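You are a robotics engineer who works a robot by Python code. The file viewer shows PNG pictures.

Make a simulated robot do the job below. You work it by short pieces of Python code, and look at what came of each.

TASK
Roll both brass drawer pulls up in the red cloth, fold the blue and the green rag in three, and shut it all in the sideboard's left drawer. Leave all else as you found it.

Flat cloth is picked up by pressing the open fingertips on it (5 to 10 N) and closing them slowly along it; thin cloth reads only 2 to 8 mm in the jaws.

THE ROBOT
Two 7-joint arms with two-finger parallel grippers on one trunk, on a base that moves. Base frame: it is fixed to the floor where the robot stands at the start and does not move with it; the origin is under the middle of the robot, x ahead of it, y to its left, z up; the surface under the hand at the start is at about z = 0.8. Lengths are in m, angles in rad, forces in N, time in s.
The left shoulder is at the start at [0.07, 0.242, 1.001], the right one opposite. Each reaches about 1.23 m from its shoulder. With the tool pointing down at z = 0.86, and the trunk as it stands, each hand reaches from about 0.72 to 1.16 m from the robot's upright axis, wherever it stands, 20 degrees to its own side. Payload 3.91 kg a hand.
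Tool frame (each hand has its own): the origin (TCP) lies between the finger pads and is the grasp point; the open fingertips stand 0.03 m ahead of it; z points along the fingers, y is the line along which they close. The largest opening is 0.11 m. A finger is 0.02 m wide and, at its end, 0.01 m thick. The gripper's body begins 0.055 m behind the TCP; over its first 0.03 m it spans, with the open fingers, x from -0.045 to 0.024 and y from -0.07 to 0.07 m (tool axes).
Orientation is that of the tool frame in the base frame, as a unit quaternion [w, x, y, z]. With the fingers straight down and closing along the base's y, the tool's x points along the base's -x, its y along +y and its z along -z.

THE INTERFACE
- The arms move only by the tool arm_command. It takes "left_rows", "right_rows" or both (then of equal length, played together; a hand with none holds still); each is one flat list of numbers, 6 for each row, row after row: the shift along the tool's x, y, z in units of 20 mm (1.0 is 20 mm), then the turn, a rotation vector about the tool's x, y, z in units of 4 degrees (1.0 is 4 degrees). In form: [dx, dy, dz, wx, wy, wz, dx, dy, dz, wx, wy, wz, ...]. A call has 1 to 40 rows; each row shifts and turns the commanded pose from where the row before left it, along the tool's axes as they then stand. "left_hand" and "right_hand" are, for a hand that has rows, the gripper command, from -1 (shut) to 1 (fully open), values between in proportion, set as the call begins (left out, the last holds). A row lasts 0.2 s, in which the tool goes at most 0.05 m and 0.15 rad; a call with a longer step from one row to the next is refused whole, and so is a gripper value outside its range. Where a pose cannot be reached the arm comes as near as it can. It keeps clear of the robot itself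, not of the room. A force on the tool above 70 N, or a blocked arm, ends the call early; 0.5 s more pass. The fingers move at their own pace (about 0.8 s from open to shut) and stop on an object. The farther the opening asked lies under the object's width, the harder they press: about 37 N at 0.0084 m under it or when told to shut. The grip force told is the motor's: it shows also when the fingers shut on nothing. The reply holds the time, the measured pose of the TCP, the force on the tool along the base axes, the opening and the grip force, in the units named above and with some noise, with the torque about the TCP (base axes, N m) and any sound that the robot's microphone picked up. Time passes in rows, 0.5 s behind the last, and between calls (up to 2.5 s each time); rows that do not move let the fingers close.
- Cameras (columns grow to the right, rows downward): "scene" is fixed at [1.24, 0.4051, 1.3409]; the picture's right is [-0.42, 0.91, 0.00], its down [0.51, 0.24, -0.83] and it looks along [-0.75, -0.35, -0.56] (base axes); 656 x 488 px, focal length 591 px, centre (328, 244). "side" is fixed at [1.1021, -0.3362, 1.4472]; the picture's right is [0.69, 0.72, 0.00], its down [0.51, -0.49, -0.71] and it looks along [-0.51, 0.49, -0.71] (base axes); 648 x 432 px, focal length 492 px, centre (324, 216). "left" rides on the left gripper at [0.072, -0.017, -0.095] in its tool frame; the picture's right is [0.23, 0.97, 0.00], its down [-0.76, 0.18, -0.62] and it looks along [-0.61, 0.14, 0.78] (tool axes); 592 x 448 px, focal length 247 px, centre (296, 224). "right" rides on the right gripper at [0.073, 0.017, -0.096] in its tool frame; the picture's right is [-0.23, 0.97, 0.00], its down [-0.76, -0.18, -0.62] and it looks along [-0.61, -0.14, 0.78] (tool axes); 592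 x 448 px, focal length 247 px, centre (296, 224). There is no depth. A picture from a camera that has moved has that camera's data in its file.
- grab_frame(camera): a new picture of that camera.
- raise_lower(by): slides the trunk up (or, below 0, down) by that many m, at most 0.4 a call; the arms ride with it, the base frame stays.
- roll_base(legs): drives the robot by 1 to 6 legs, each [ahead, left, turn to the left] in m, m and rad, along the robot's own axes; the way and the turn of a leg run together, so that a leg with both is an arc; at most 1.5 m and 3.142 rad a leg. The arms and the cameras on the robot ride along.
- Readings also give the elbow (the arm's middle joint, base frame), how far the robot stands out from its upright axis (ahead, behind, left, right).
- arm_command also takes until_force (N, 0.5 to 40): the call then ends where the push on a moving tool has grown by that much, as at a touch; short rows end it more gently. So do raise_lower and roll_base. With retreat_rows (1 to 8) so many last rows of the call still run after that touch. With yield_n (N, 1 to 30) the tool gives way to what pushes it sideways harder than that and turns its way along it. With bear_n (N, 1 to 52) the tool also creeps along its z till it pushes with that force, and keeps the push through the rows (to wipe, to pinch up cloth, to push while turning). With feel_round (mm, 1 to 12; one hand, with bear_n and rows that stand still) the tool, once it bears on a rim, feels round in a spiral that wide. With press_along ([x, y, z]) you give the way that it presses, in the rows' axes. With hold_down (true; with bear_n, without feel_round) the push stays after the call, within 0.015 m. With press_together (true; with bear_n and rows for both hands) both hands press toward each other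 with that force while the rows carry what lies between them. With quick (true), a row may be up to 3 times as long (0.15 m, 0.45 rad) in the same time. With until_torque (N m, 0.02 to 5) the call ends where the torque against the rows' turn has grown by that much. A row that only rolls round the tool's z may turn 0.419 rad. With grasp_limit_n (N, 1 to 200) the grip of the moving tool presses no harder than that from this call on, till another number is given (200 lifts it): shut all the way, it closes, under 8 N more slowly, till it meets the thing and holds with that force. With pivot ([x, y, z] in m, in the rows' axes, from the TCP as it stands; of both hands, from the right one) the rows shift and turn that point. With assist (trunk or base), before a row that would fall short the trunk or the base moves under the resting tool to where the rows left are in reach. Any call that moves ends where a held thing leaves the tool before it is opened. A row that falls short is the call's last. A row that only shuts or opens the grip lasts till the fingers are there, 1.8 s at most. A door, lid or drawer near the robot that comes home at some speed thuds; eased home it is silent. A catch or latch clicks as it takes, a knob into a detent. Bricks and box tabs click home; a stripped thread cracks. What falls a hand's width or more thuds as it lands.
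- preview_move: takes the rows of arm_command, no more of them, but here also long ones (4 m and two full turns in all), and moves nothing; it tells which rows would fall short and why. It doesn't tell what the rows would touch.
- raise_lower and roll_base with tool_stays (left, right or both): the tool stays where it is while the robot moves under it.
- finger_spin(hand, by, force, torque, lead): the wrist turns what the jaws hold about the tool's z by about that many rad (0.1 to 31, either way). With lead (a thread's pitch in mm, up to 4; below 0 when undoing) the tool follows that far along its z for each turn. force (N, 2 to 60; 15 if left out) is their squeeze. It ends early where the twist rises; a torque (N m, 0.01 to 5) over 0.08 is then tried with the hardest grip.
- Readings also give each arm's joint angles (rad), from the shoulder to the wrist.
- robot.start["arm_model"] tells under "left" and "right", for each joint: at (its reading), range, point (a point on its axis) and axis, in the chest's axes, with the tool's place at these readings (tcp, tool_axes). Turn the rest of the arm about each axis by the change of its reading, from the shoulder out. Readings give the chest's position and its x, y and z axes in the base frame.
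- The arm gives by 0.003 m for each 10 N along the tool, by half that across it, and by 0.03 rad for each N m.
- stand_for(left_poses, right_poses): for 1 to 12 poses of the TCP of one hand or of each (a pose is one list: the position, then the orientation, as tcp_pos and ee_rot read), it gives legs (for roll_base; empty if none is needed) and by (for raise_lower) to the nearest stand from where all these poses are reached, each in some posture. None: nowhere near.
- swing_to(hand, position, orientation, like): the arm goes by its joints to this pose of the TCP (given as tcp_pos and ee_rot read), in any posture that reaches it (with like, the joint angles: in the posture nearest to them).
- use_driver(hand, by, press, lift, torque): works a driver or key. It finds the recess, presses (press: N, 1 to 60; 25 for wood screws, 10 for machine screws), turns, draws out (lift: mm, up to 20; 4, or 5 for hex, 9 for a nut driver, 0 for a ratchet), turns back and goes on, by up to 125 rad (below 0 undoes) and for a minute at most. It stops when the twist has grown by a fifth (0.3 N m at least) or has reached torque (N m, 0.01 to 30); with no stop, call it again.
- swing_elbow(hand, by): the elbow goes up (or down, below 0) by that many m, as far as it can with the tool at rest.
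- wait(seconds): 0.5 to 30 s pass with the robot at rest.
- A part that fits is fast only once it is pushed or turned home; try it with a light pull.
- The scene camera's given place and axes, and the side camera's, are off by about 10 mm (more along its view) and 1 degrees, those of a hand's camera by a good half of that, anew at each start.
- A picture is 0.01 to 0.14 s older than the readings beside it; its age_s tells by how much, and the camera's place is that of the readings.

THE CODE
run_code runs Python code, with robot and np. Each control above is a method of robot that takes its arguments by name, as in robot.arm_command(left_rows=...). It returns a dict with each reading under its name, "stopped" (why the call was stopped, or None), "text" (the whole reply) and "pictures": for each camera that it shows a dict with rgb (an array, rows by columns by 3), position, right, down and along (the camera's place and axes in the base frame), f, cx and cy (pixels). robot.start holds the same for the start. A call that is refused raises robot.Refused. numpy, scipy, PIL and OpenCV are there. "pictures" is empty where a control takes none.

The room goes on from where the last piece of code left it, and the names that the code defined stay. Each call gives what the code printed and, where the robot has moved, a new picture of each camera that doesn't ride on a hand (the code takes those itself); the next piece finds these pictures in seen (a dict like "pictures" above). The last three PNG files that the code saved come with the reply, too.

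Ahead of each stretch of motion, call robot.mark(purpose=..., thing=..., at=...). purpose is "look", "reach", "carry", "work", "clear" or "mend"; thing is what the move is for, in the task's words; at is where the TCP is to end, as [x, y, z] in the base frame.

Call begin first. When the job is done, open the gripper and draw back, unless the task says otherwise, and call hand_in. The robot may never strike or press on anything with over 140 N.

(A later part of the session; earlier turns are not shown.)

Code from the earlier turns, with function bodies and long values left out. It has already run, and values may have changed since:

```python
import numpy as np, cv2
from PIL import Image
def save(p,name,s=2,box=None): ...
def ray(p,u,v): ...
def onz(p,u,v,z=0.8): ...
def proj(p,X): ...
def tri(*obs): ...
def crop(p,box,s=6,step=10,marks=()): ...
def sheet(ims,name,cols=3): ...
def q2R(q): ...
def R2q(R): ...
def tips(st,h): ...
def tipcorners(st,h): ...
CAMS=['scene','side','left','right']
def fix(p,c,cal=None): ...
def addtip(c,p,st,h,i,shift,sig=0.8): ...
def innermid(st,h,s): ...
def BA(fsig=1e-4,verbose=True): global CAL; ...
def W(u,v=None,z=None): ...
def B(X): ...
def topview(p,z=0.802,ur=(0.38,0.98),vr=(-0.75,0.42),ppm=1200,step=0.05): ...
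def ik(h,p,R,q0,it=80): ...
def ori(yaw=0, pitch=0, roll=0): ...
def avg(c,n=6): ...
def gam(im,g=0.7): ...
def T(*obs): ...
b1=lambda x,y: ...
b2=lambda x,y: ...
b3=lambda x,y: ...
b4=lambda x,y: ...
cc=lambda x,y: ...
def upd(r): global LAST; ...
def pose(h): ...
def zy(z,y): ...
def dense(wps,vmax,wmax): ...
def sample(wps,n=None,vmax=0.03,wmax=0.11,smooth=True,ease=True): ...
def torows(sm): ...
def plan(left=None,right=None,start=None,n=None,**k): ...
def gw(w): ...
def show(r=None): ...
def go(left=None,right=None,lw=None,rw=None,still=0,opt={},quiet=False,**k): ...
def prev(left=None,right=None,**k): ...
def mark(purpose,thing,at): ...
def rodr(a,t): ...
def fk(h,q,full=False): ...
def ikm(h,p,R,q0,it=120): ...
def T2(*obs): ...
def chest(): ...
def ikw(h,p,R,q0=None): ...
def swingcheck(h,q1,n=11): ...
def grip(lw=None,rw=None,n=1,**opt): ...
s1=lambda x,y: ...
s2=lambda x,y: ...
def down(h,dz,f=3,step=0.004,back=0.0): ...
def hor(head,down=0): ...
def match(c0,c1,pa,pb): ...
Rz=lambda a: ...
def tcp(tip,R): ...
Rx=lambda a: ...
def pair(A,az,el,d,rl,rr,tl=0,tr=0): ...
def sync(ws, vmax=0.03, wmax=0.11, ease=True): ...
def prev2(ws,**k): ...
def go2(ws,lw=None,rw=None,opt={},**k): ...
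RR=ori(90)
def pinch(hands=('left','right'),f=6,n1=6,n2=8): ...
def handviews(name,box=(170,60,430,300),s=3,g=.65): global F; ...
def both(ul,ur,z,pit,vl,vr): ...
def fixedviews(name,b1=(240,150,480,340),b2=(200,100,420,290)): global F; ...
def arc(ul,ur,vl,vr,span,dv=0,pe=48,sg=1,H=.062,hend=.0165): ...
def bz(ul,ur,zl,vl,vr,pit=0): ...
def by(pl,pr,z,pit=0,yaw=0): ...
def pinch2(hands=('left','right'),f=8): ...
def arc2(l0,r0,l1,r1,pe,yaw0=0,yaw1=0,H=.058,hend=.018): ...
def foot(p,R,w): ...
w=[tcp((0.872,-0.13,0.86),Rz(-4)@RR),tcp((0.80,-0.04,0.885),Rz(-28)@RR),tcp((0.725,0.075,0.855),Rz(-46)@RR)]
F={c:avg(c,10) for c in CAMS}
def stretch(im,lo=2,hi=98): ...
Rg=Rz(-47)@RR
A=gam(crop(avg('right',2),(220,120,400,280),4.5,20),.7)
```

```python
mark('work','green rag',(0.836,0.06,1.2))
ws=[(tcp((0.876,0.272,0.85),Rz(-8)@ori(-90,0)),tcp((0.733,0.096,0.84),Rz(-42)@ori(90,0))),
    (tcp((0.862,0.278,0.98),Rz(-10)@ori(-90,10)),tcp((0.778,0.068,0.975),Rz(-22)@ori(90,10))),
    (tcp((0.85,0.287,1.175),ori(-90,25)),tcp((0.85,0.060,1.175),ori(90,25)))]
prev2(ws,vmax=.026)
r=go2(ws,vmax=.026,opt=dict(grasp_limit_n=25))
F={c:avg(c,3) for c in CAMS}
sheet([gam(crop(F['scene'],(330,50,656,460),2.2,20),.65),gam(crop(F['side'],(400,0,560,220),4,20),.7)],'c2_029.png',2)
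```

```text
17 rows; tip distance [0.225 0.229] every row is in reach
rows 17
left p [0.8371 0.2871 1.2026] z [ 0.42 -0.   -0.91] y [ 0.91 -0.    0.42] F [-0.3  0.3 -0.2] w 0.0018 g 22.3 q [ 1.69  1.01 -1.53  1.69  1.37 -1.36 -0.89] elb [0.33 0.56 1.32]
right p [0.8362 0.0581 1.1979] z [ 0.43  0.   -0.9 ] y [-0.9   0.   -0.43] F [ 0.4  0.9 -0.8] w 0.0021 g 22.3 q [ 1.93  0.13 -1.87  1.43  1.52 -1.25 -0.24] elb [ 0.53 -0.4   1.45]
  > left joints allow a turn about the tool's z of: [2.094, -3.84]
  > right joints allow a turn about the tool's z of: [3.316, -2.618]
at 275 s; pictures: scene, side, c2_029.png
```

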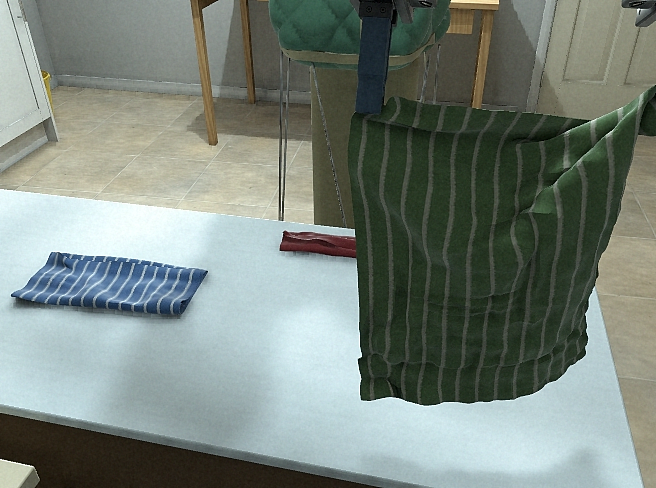

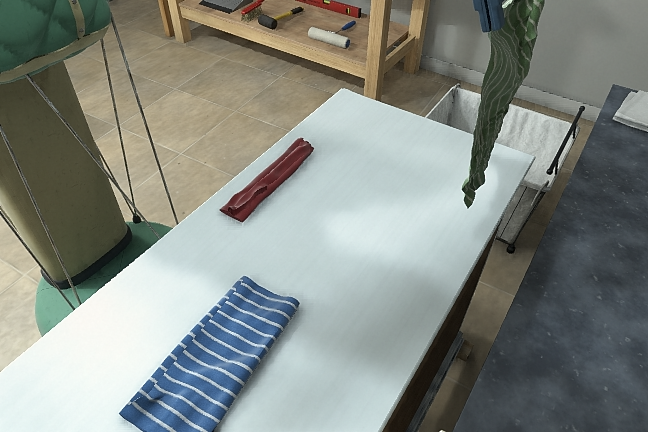

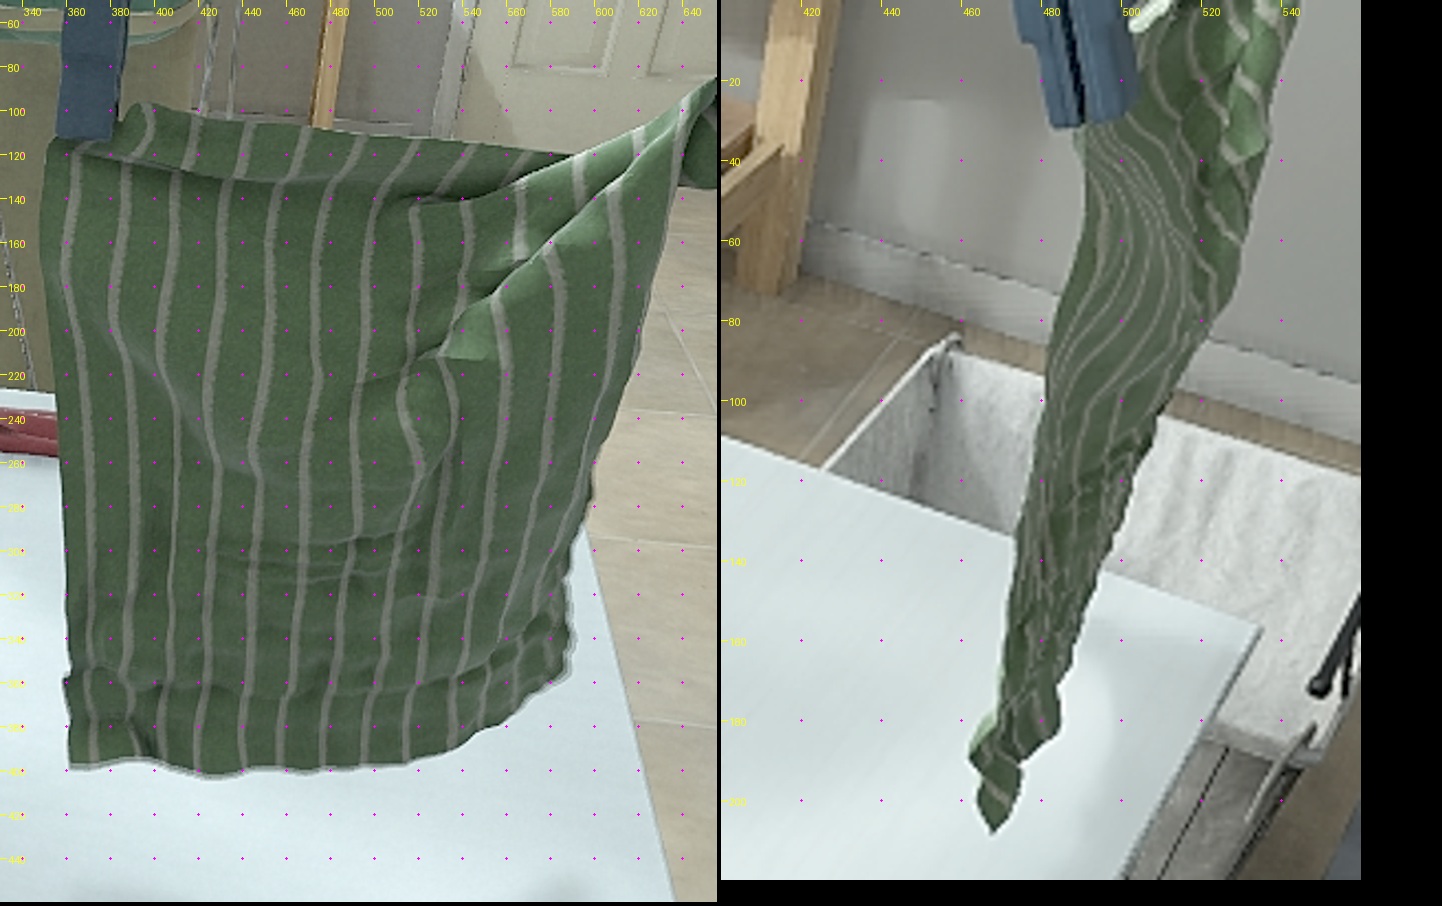

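```python
F={c:avg(c,6) for c in CAMS}
sheet([stretch(gam(crop(F['scene'],(345,290,610,420),4,20),.55),1,70),gam(crop(F['side'],(445,150,505,220),7.4,10),.6),gam(crop(F['left'],(130,90,340,290),3.6,20),.7),gam(crop(F['right'],(270,90,480,290),3.6,20),.7)],'c2_030.png',2) if False else None
sheet([stretch(gam(crop(F['scene'],(345,290,610,420),5.5,20),.55),1,70)],'c2_030.png',1)
sheet([gam(crop(F['left'],(130,90,340,290),4.2,20),.7),gam(crop(F['right'],(270,90,480,290),4.2,20),.7)],'c2_031.png',2)
print(T(('scene',361,399),('side',468,208)))
print(T(('scene',587,358),('side',484,181)))
```

```text
(array([0.8825, 0.0641, 0.8636]), [0.0, 0.0])
(array([0.8344, 0.2616, 0.8463]), [0.0678, 0.0678])
at 275 s; pictures: c2_030.png, c2_031.png
```

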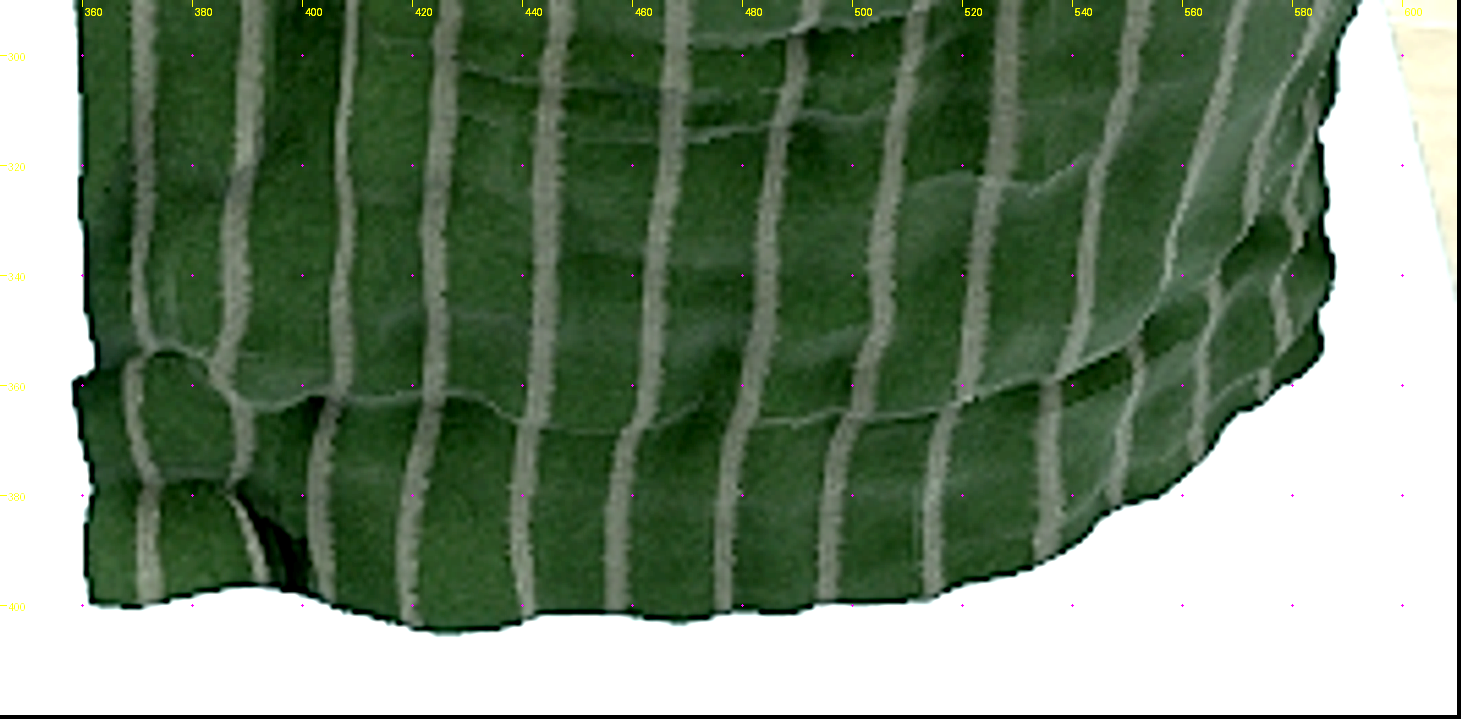

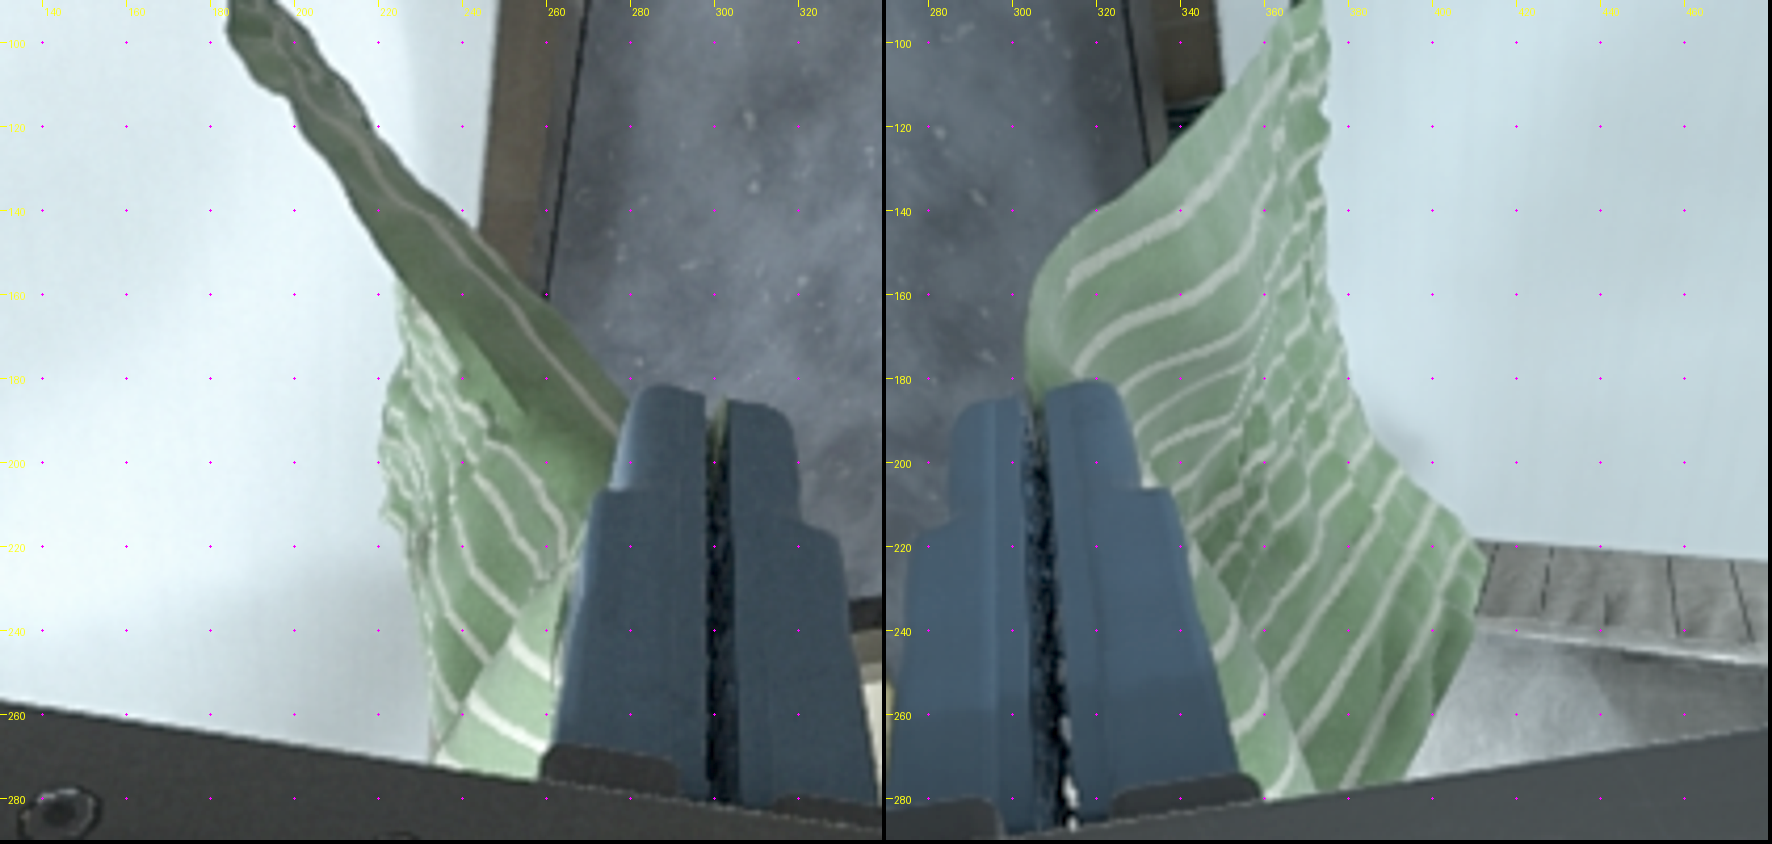

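```python
print(T(('scene',585,355),('right',412,224)))
sheet([stretch(crop(F['right'],(350,60,430,250),4.6,10),1,99),stretch(crop(F['left'],(170,70,260,230),5.4,10),1,99),stretch(crop(F['side'],(450,130,510,215),10,10))],'c2_032.png',3)
for z in (0.85,0.87,0.89): print(z,B(onz(F['scene'],585,355,z)),B(onz(F['scene'],535,392,z)),B(onz(F['scene'],470,402,z)))
for X in [(0.8825,0.0641,0.8636)]: print([ (c,np.round(proj(F[c],W(X)))) for c in CAMS])
```

```text
(array([0.8073, 0.2921, 0.9053]), [0.0017, 0.0017])
0.85 [0.7469 0.3101 0.85  ] [0.8193 0.2489 0.85  ] [0.8493 0.1791 0.85  ]
0.87 [0.7694 0.303  0.87  ] [0.8389 0.2442 0.87  ] [0.8677 0.1772 0.87  ]
0.89 [0.7918 0.2959 0.89  ] [0.8585 0.2396 0.89  ] [0.8861 0.1753 0.89  ]
[('scene', array([361., 399.])), ('side', array([468., 208.])), ('left', array([225., 200.])), ('right', array([367.,  83.]))]
at 275 s; pictures: c2_032.png
```

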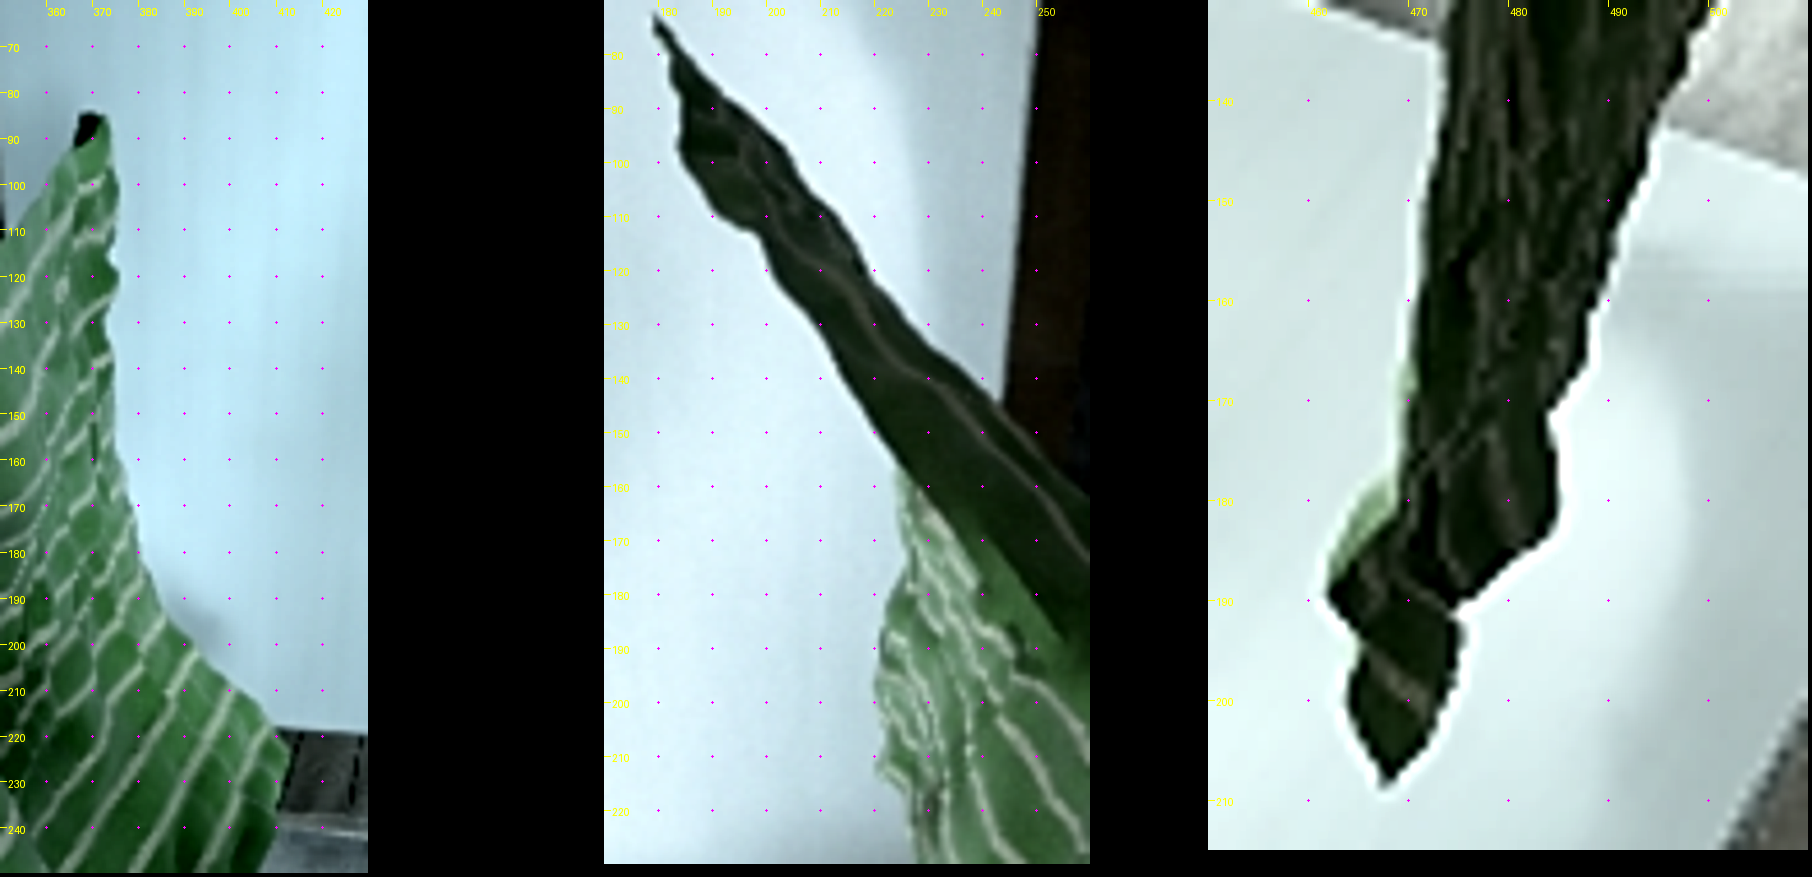

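```python
print(T(('scene',585,355),('left',179,73)))
VL,VR=0.290,0.060
ws=[both(0.72,0.72,1.165,15,VL,VR),both(0.60,0.60,1.14,2,VL,VR),both(0.588,0.588,1.112,-3,VL,VR),both(0.63,0.63,1.07,-10,VL,VR),both(0.74,0.74,0.97,-15,VL,VR),both(0.835,0.835,0.895,-8,VL,VR)]
prev2(ws,vmax=.024)
```

```text
(array([0.8057, 0.2916, 0.9024]), [0.0, 0.0])
29 rows; tip distance [0.229 0.23 ] every row is in reach
at 275 s; pictures: scene, side
```

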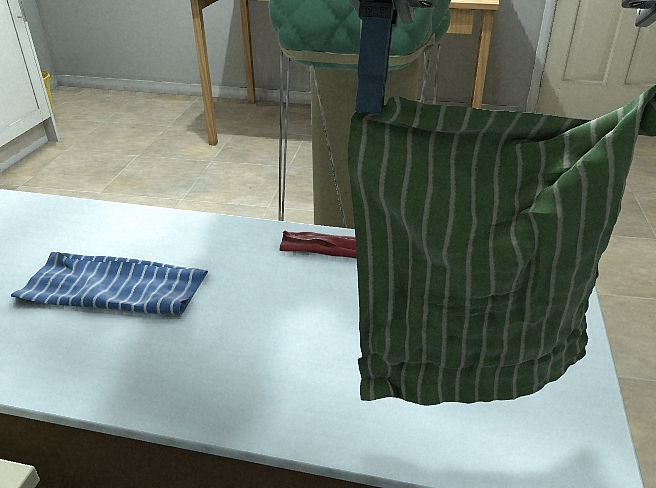

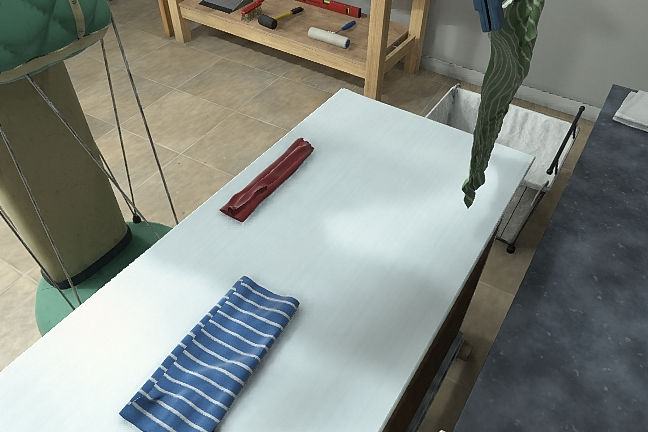

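```python
def b2(ul,ur,zl,zr,pit,vl=VL,vr=VR): return tcp((ul,vl,zl),ori(-90,pit)),tcp((ur,vr,zr),ori(90,pit))
mark('work','green rag',(0.835,0.06,0.925))
ws=[b2(0.72,0.72,1.155,1.165,15),b2(0.60,0.60,1.122,1.138,2),b2(0.585,0.585,1.095,1.112,-3),b2(0.628,0.63,1.053,1.07,-10),b2(0.733,0.74,0.958,0.97,-15),b2(0.822,0.835,0.888,0.895,-8)]
r=go2(ws,vmax=.022)
F={c:avg(c,3) for c in CAMS}
sheet([topview(F['scene'],0.802,(0.47,0.93),(-0.05,0.37),1700),topview(F['side'],0.802,(0.47,0.93),(-0.05,0.37),1700)],'c2_033.png',2)
sheet([gam(crop(F['left'],(60,60,340,290),3.2,20),.7),gam(crop(F['right'],(270,60,550,290),3.2,20),.7)],'c2_034.png',2)
```

```text
rows 31
left p [0.8253 0.2899 0.9176] z [-0.14 -0.   -0.99] y [ 0.99  0.   -0.14] F [-0.7  0.6 -0.2] w 0.0018 g 21.9 q [ 1.44  0.85 -1.66  1.38  1.58 -1.48 -1.04] elb [0.4  0.5  1.22]
right p [0.8382 0.0598 0.9252] z [-0.15  0.   -0.99] y [-0.99 -0.    0.15] F [-0.3  0.2 -0.2] w 0.0021 g 22.7 q [ 1.55  0.02 -1.87  1.03  1.83 -1.37 -0.59] elb [ 0.56 -0.33  1.25]
  > left joints allow a turn about the tool's z of: [1.92, -4.014]
  > right joints allow a turn about the tool's z of: [3.665, -2.269]
at 282 s; pictures: scene, side, c2_033.png, c2_034.png
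```

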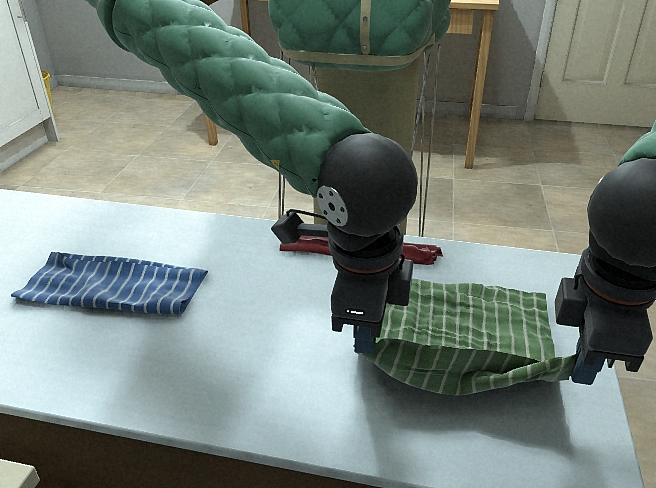

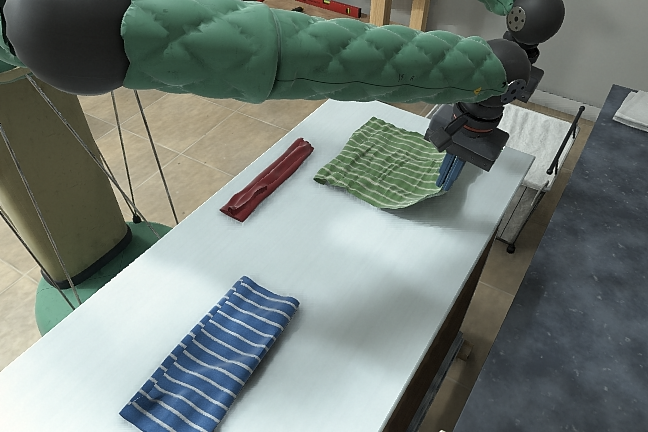

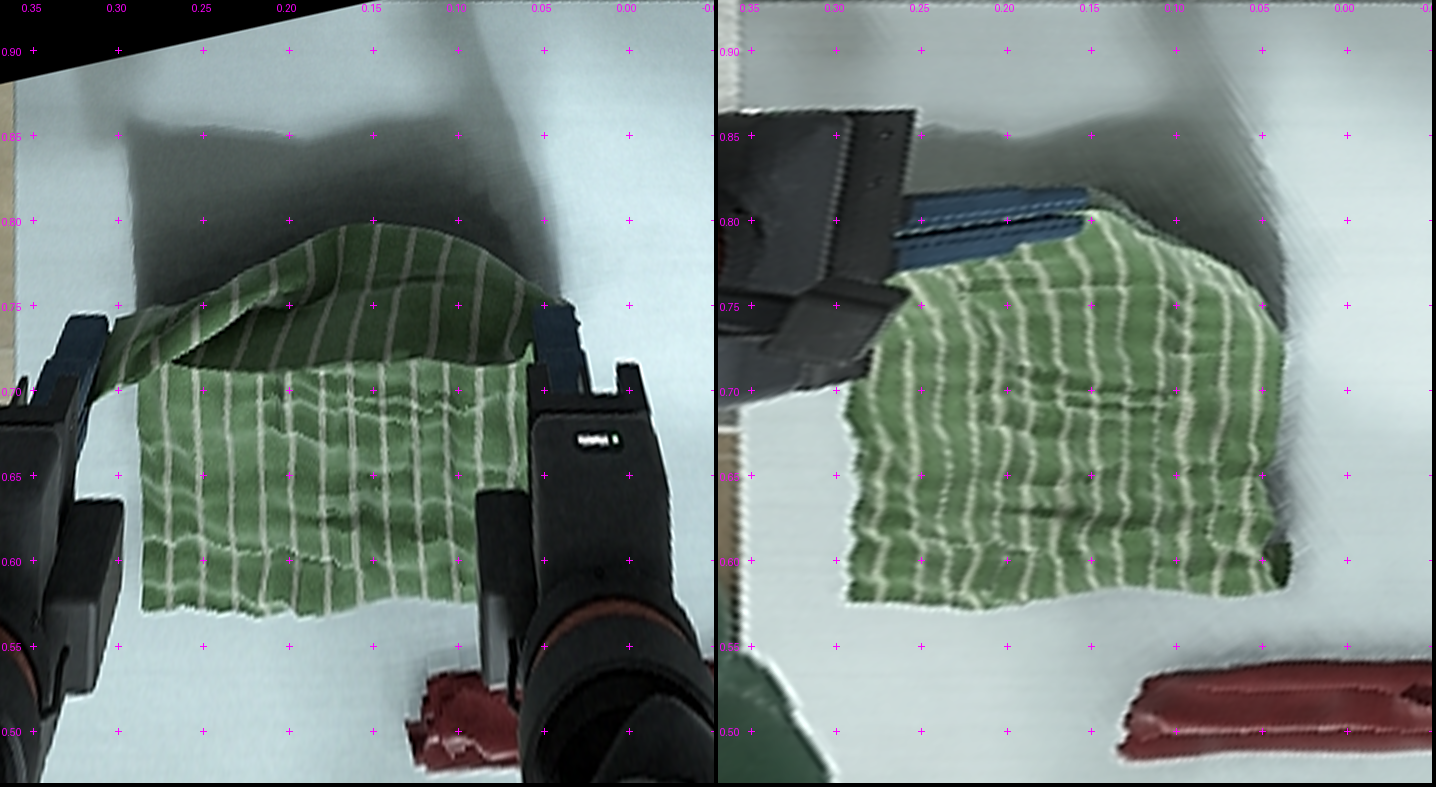

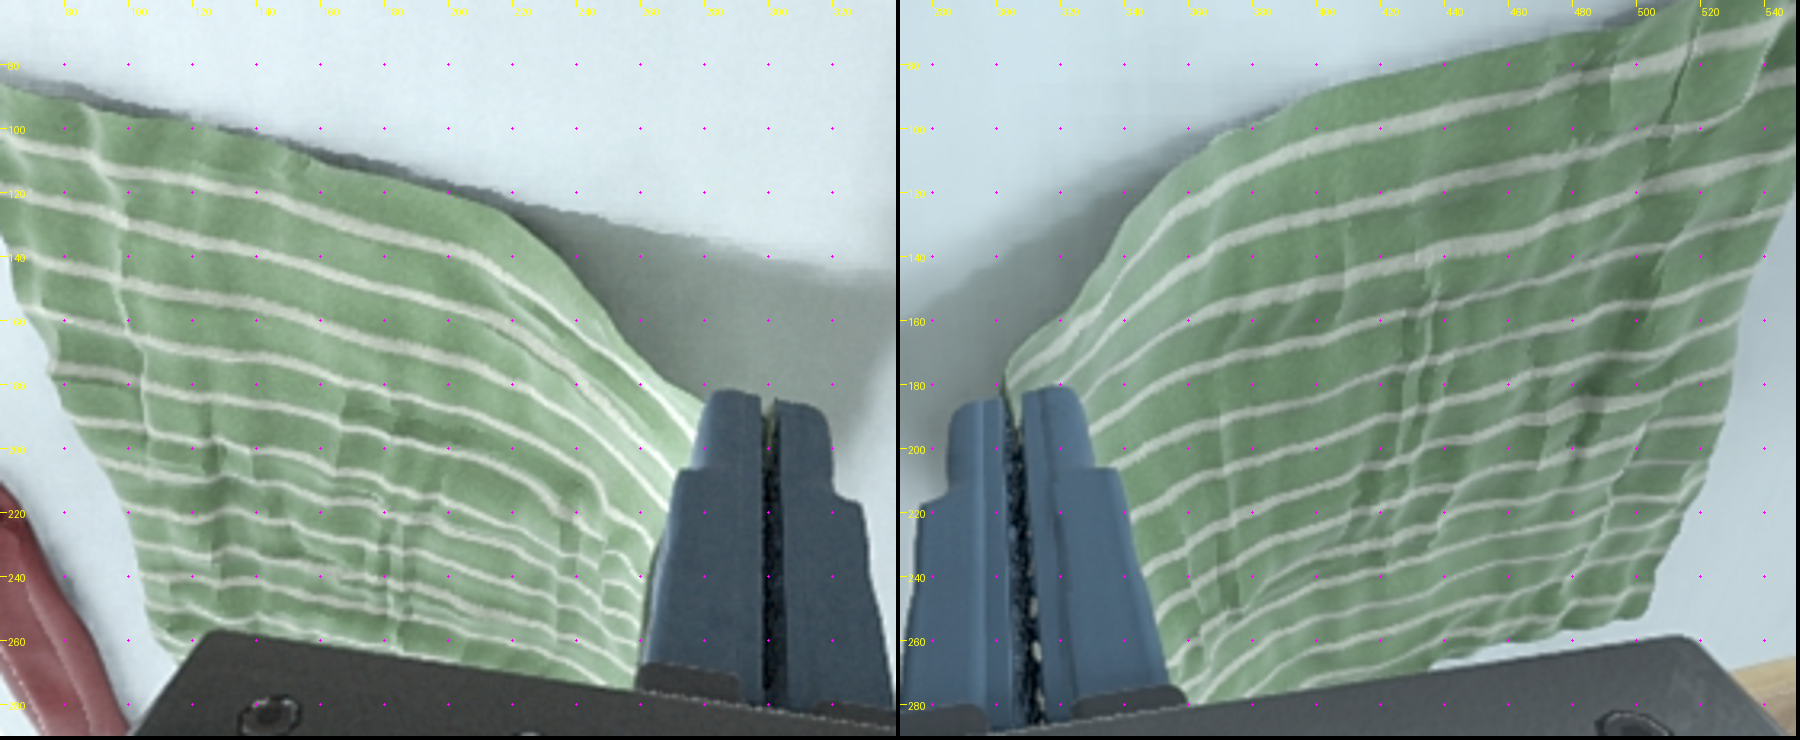

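```python
mark('work','green rag',(0.695,0.06,0.838))
ws=[b2(0.795,0.803,0.884,0.887,4),b2(0.757,0.762,0.868,0.870,20),b2(0.728,0.732,0.842,0.843,34),b2(0.713,0.717,0.8185,0.8185,42)]
prev2(ws,vmax=.014)
r=go2(ws,vmax=.014)
F={c:avg(c,3) for c in CAMS}
sheet([gam(crop(F['left'],(120,30,420,290),3,20),.7),gam(crop(F['right'],(190,30,490,290),3,20),.7)],'c2_035.png',2)
sheet([topview(F['scene'],0.804,(0.52,0.88),(-0.03,0.36),2000),topview(F['side'],0.804,(0.52,0.88),(-0.03,0.36),2000)],'c2_036.png',2)
```

```text
14 rows; tip distance [0.23  0.231] every row is in reach
rows 14
left p [0.694  0.2903 0.8401] z [ 0.67  0.   -0.74] y [0.74 0.   0.67] F [-0.4  0.4 -0.2] w 0.0018 g 21.9 q [ 1.16  1.2  -1.66  1.99  0.45 -0.83 -0.29] elb [0.23 0.61 1.18]
right p [0.6968 0.0603 0.8403] z [ 0.67 -0.   -0.74] y [-0.74 -0.   -0.67] F [ 0.8  0.9 -1.1] w 0.0021 g 21.7 q [ 1.65  0.01 -2.23  1.71  0.74 -1.16  0.55] elb [ 0.57 -0.34  1.3 ]
  > left joints allow a turn about the tool's z of: [3.142, -5.061]
  > right joints allow a turn about the tool's z of: [3.84, -3.84]
at 286 s; pictures: scene, side, c2_035.png, c2_036.png
```

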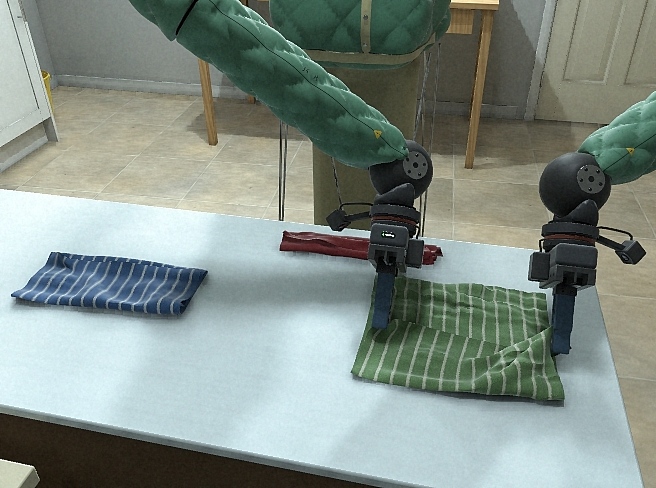

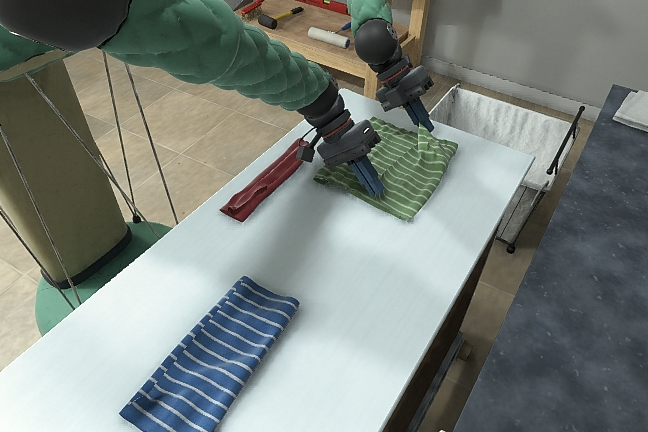

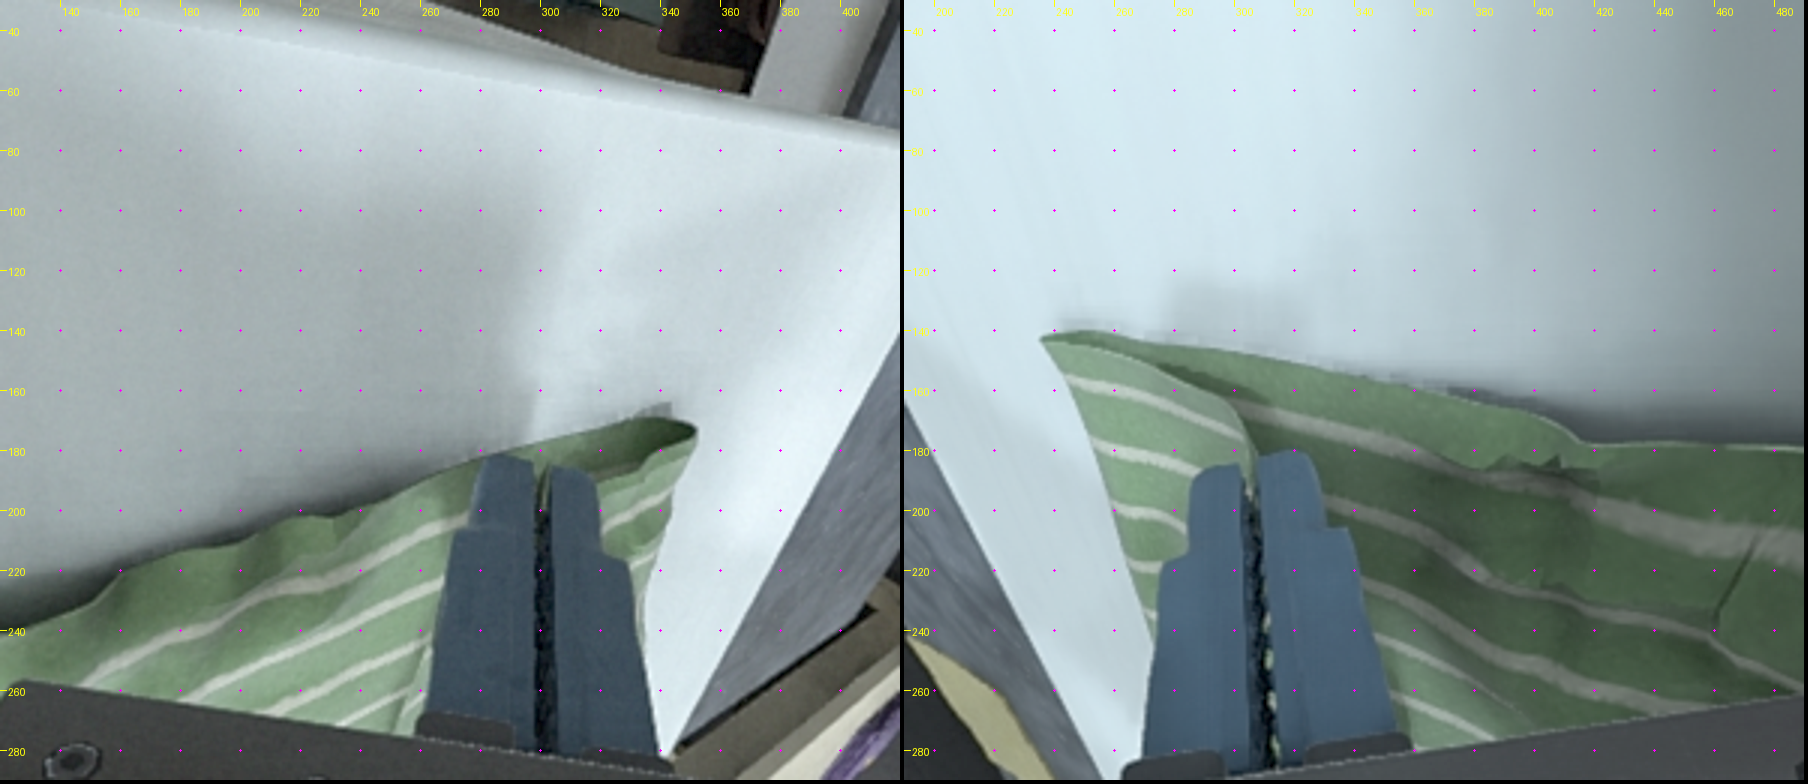

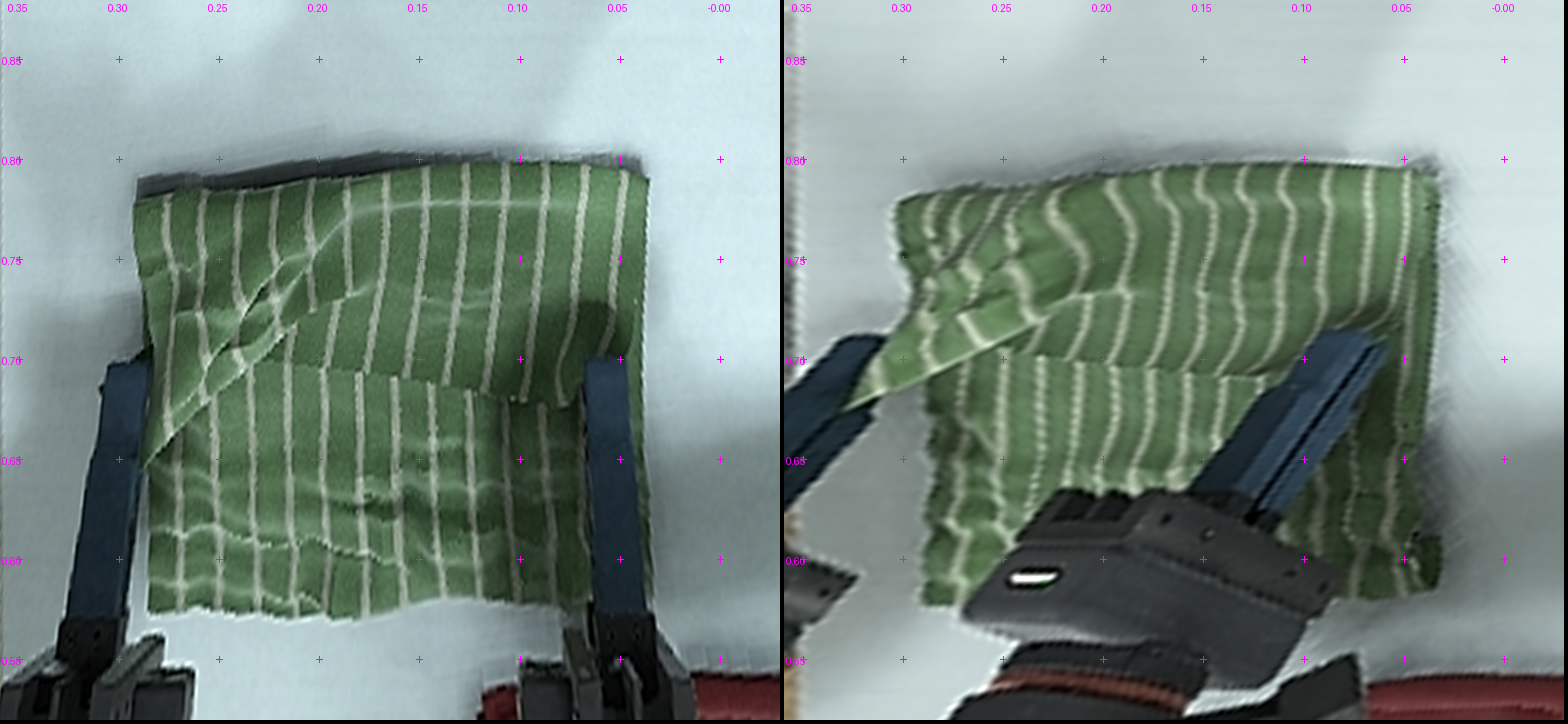

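```python
mark('work','green rag',(0.713,0.284,0.838))
w=[tcp((0.704,0.287,0.822),ori(-90,0)),tcp((0.693,0.284,0.817),ori(-90,-42))]
prev(left=w,wmax=.13)
r=go(left=w,wmax=.13)
F={c:avg(c,3) for c in CAMS}
sheet([gam(crop(F['left'],(150,60,450,290),3,20),.7),gam(crop(F['scene'],(440,270,620,420),4.6,20),.7)],'c2_037.png',2)
sheet([topview(F['scene'],0.804,(0.52,0.88),(-0.03,0.36),2000),topview(F['side'],0.804,(0.52,0.88),(-0.03,0.36),2000)],'c2_038.png',2)
```

```text
13 rows: every row is in reach
rows 13
left p [0.7123 0.284  0.8401] z [-0.67 -0.01 -0.74] y [ 0.74 -0.   -0.67] F [-0.5  0.3  0.3] w 0.0018 g 22.0 q [ 1.36  0.79 -1.78  1.31  1.87 -1.81 -1.06] elb [0.41 0.48 1.18]
right p [0.6967 0.0602 0.8404] z [ 0.67 -0.   -0.74] y [-0.74 -0.   -0.67] F [ 1.1  0.8 -0.9] w 0.0021 g 22.3 q [ 1.65  0.01 -2.23  1.71  0.74 -1.17  0.55] elb [ 0.57 -0.34  1.3 ]
  > left joints allow a turn about the tool's z of: [1.92, -4.189]
at 289 s; pictures: scene, side, c2_037.png, c2_038.png
```

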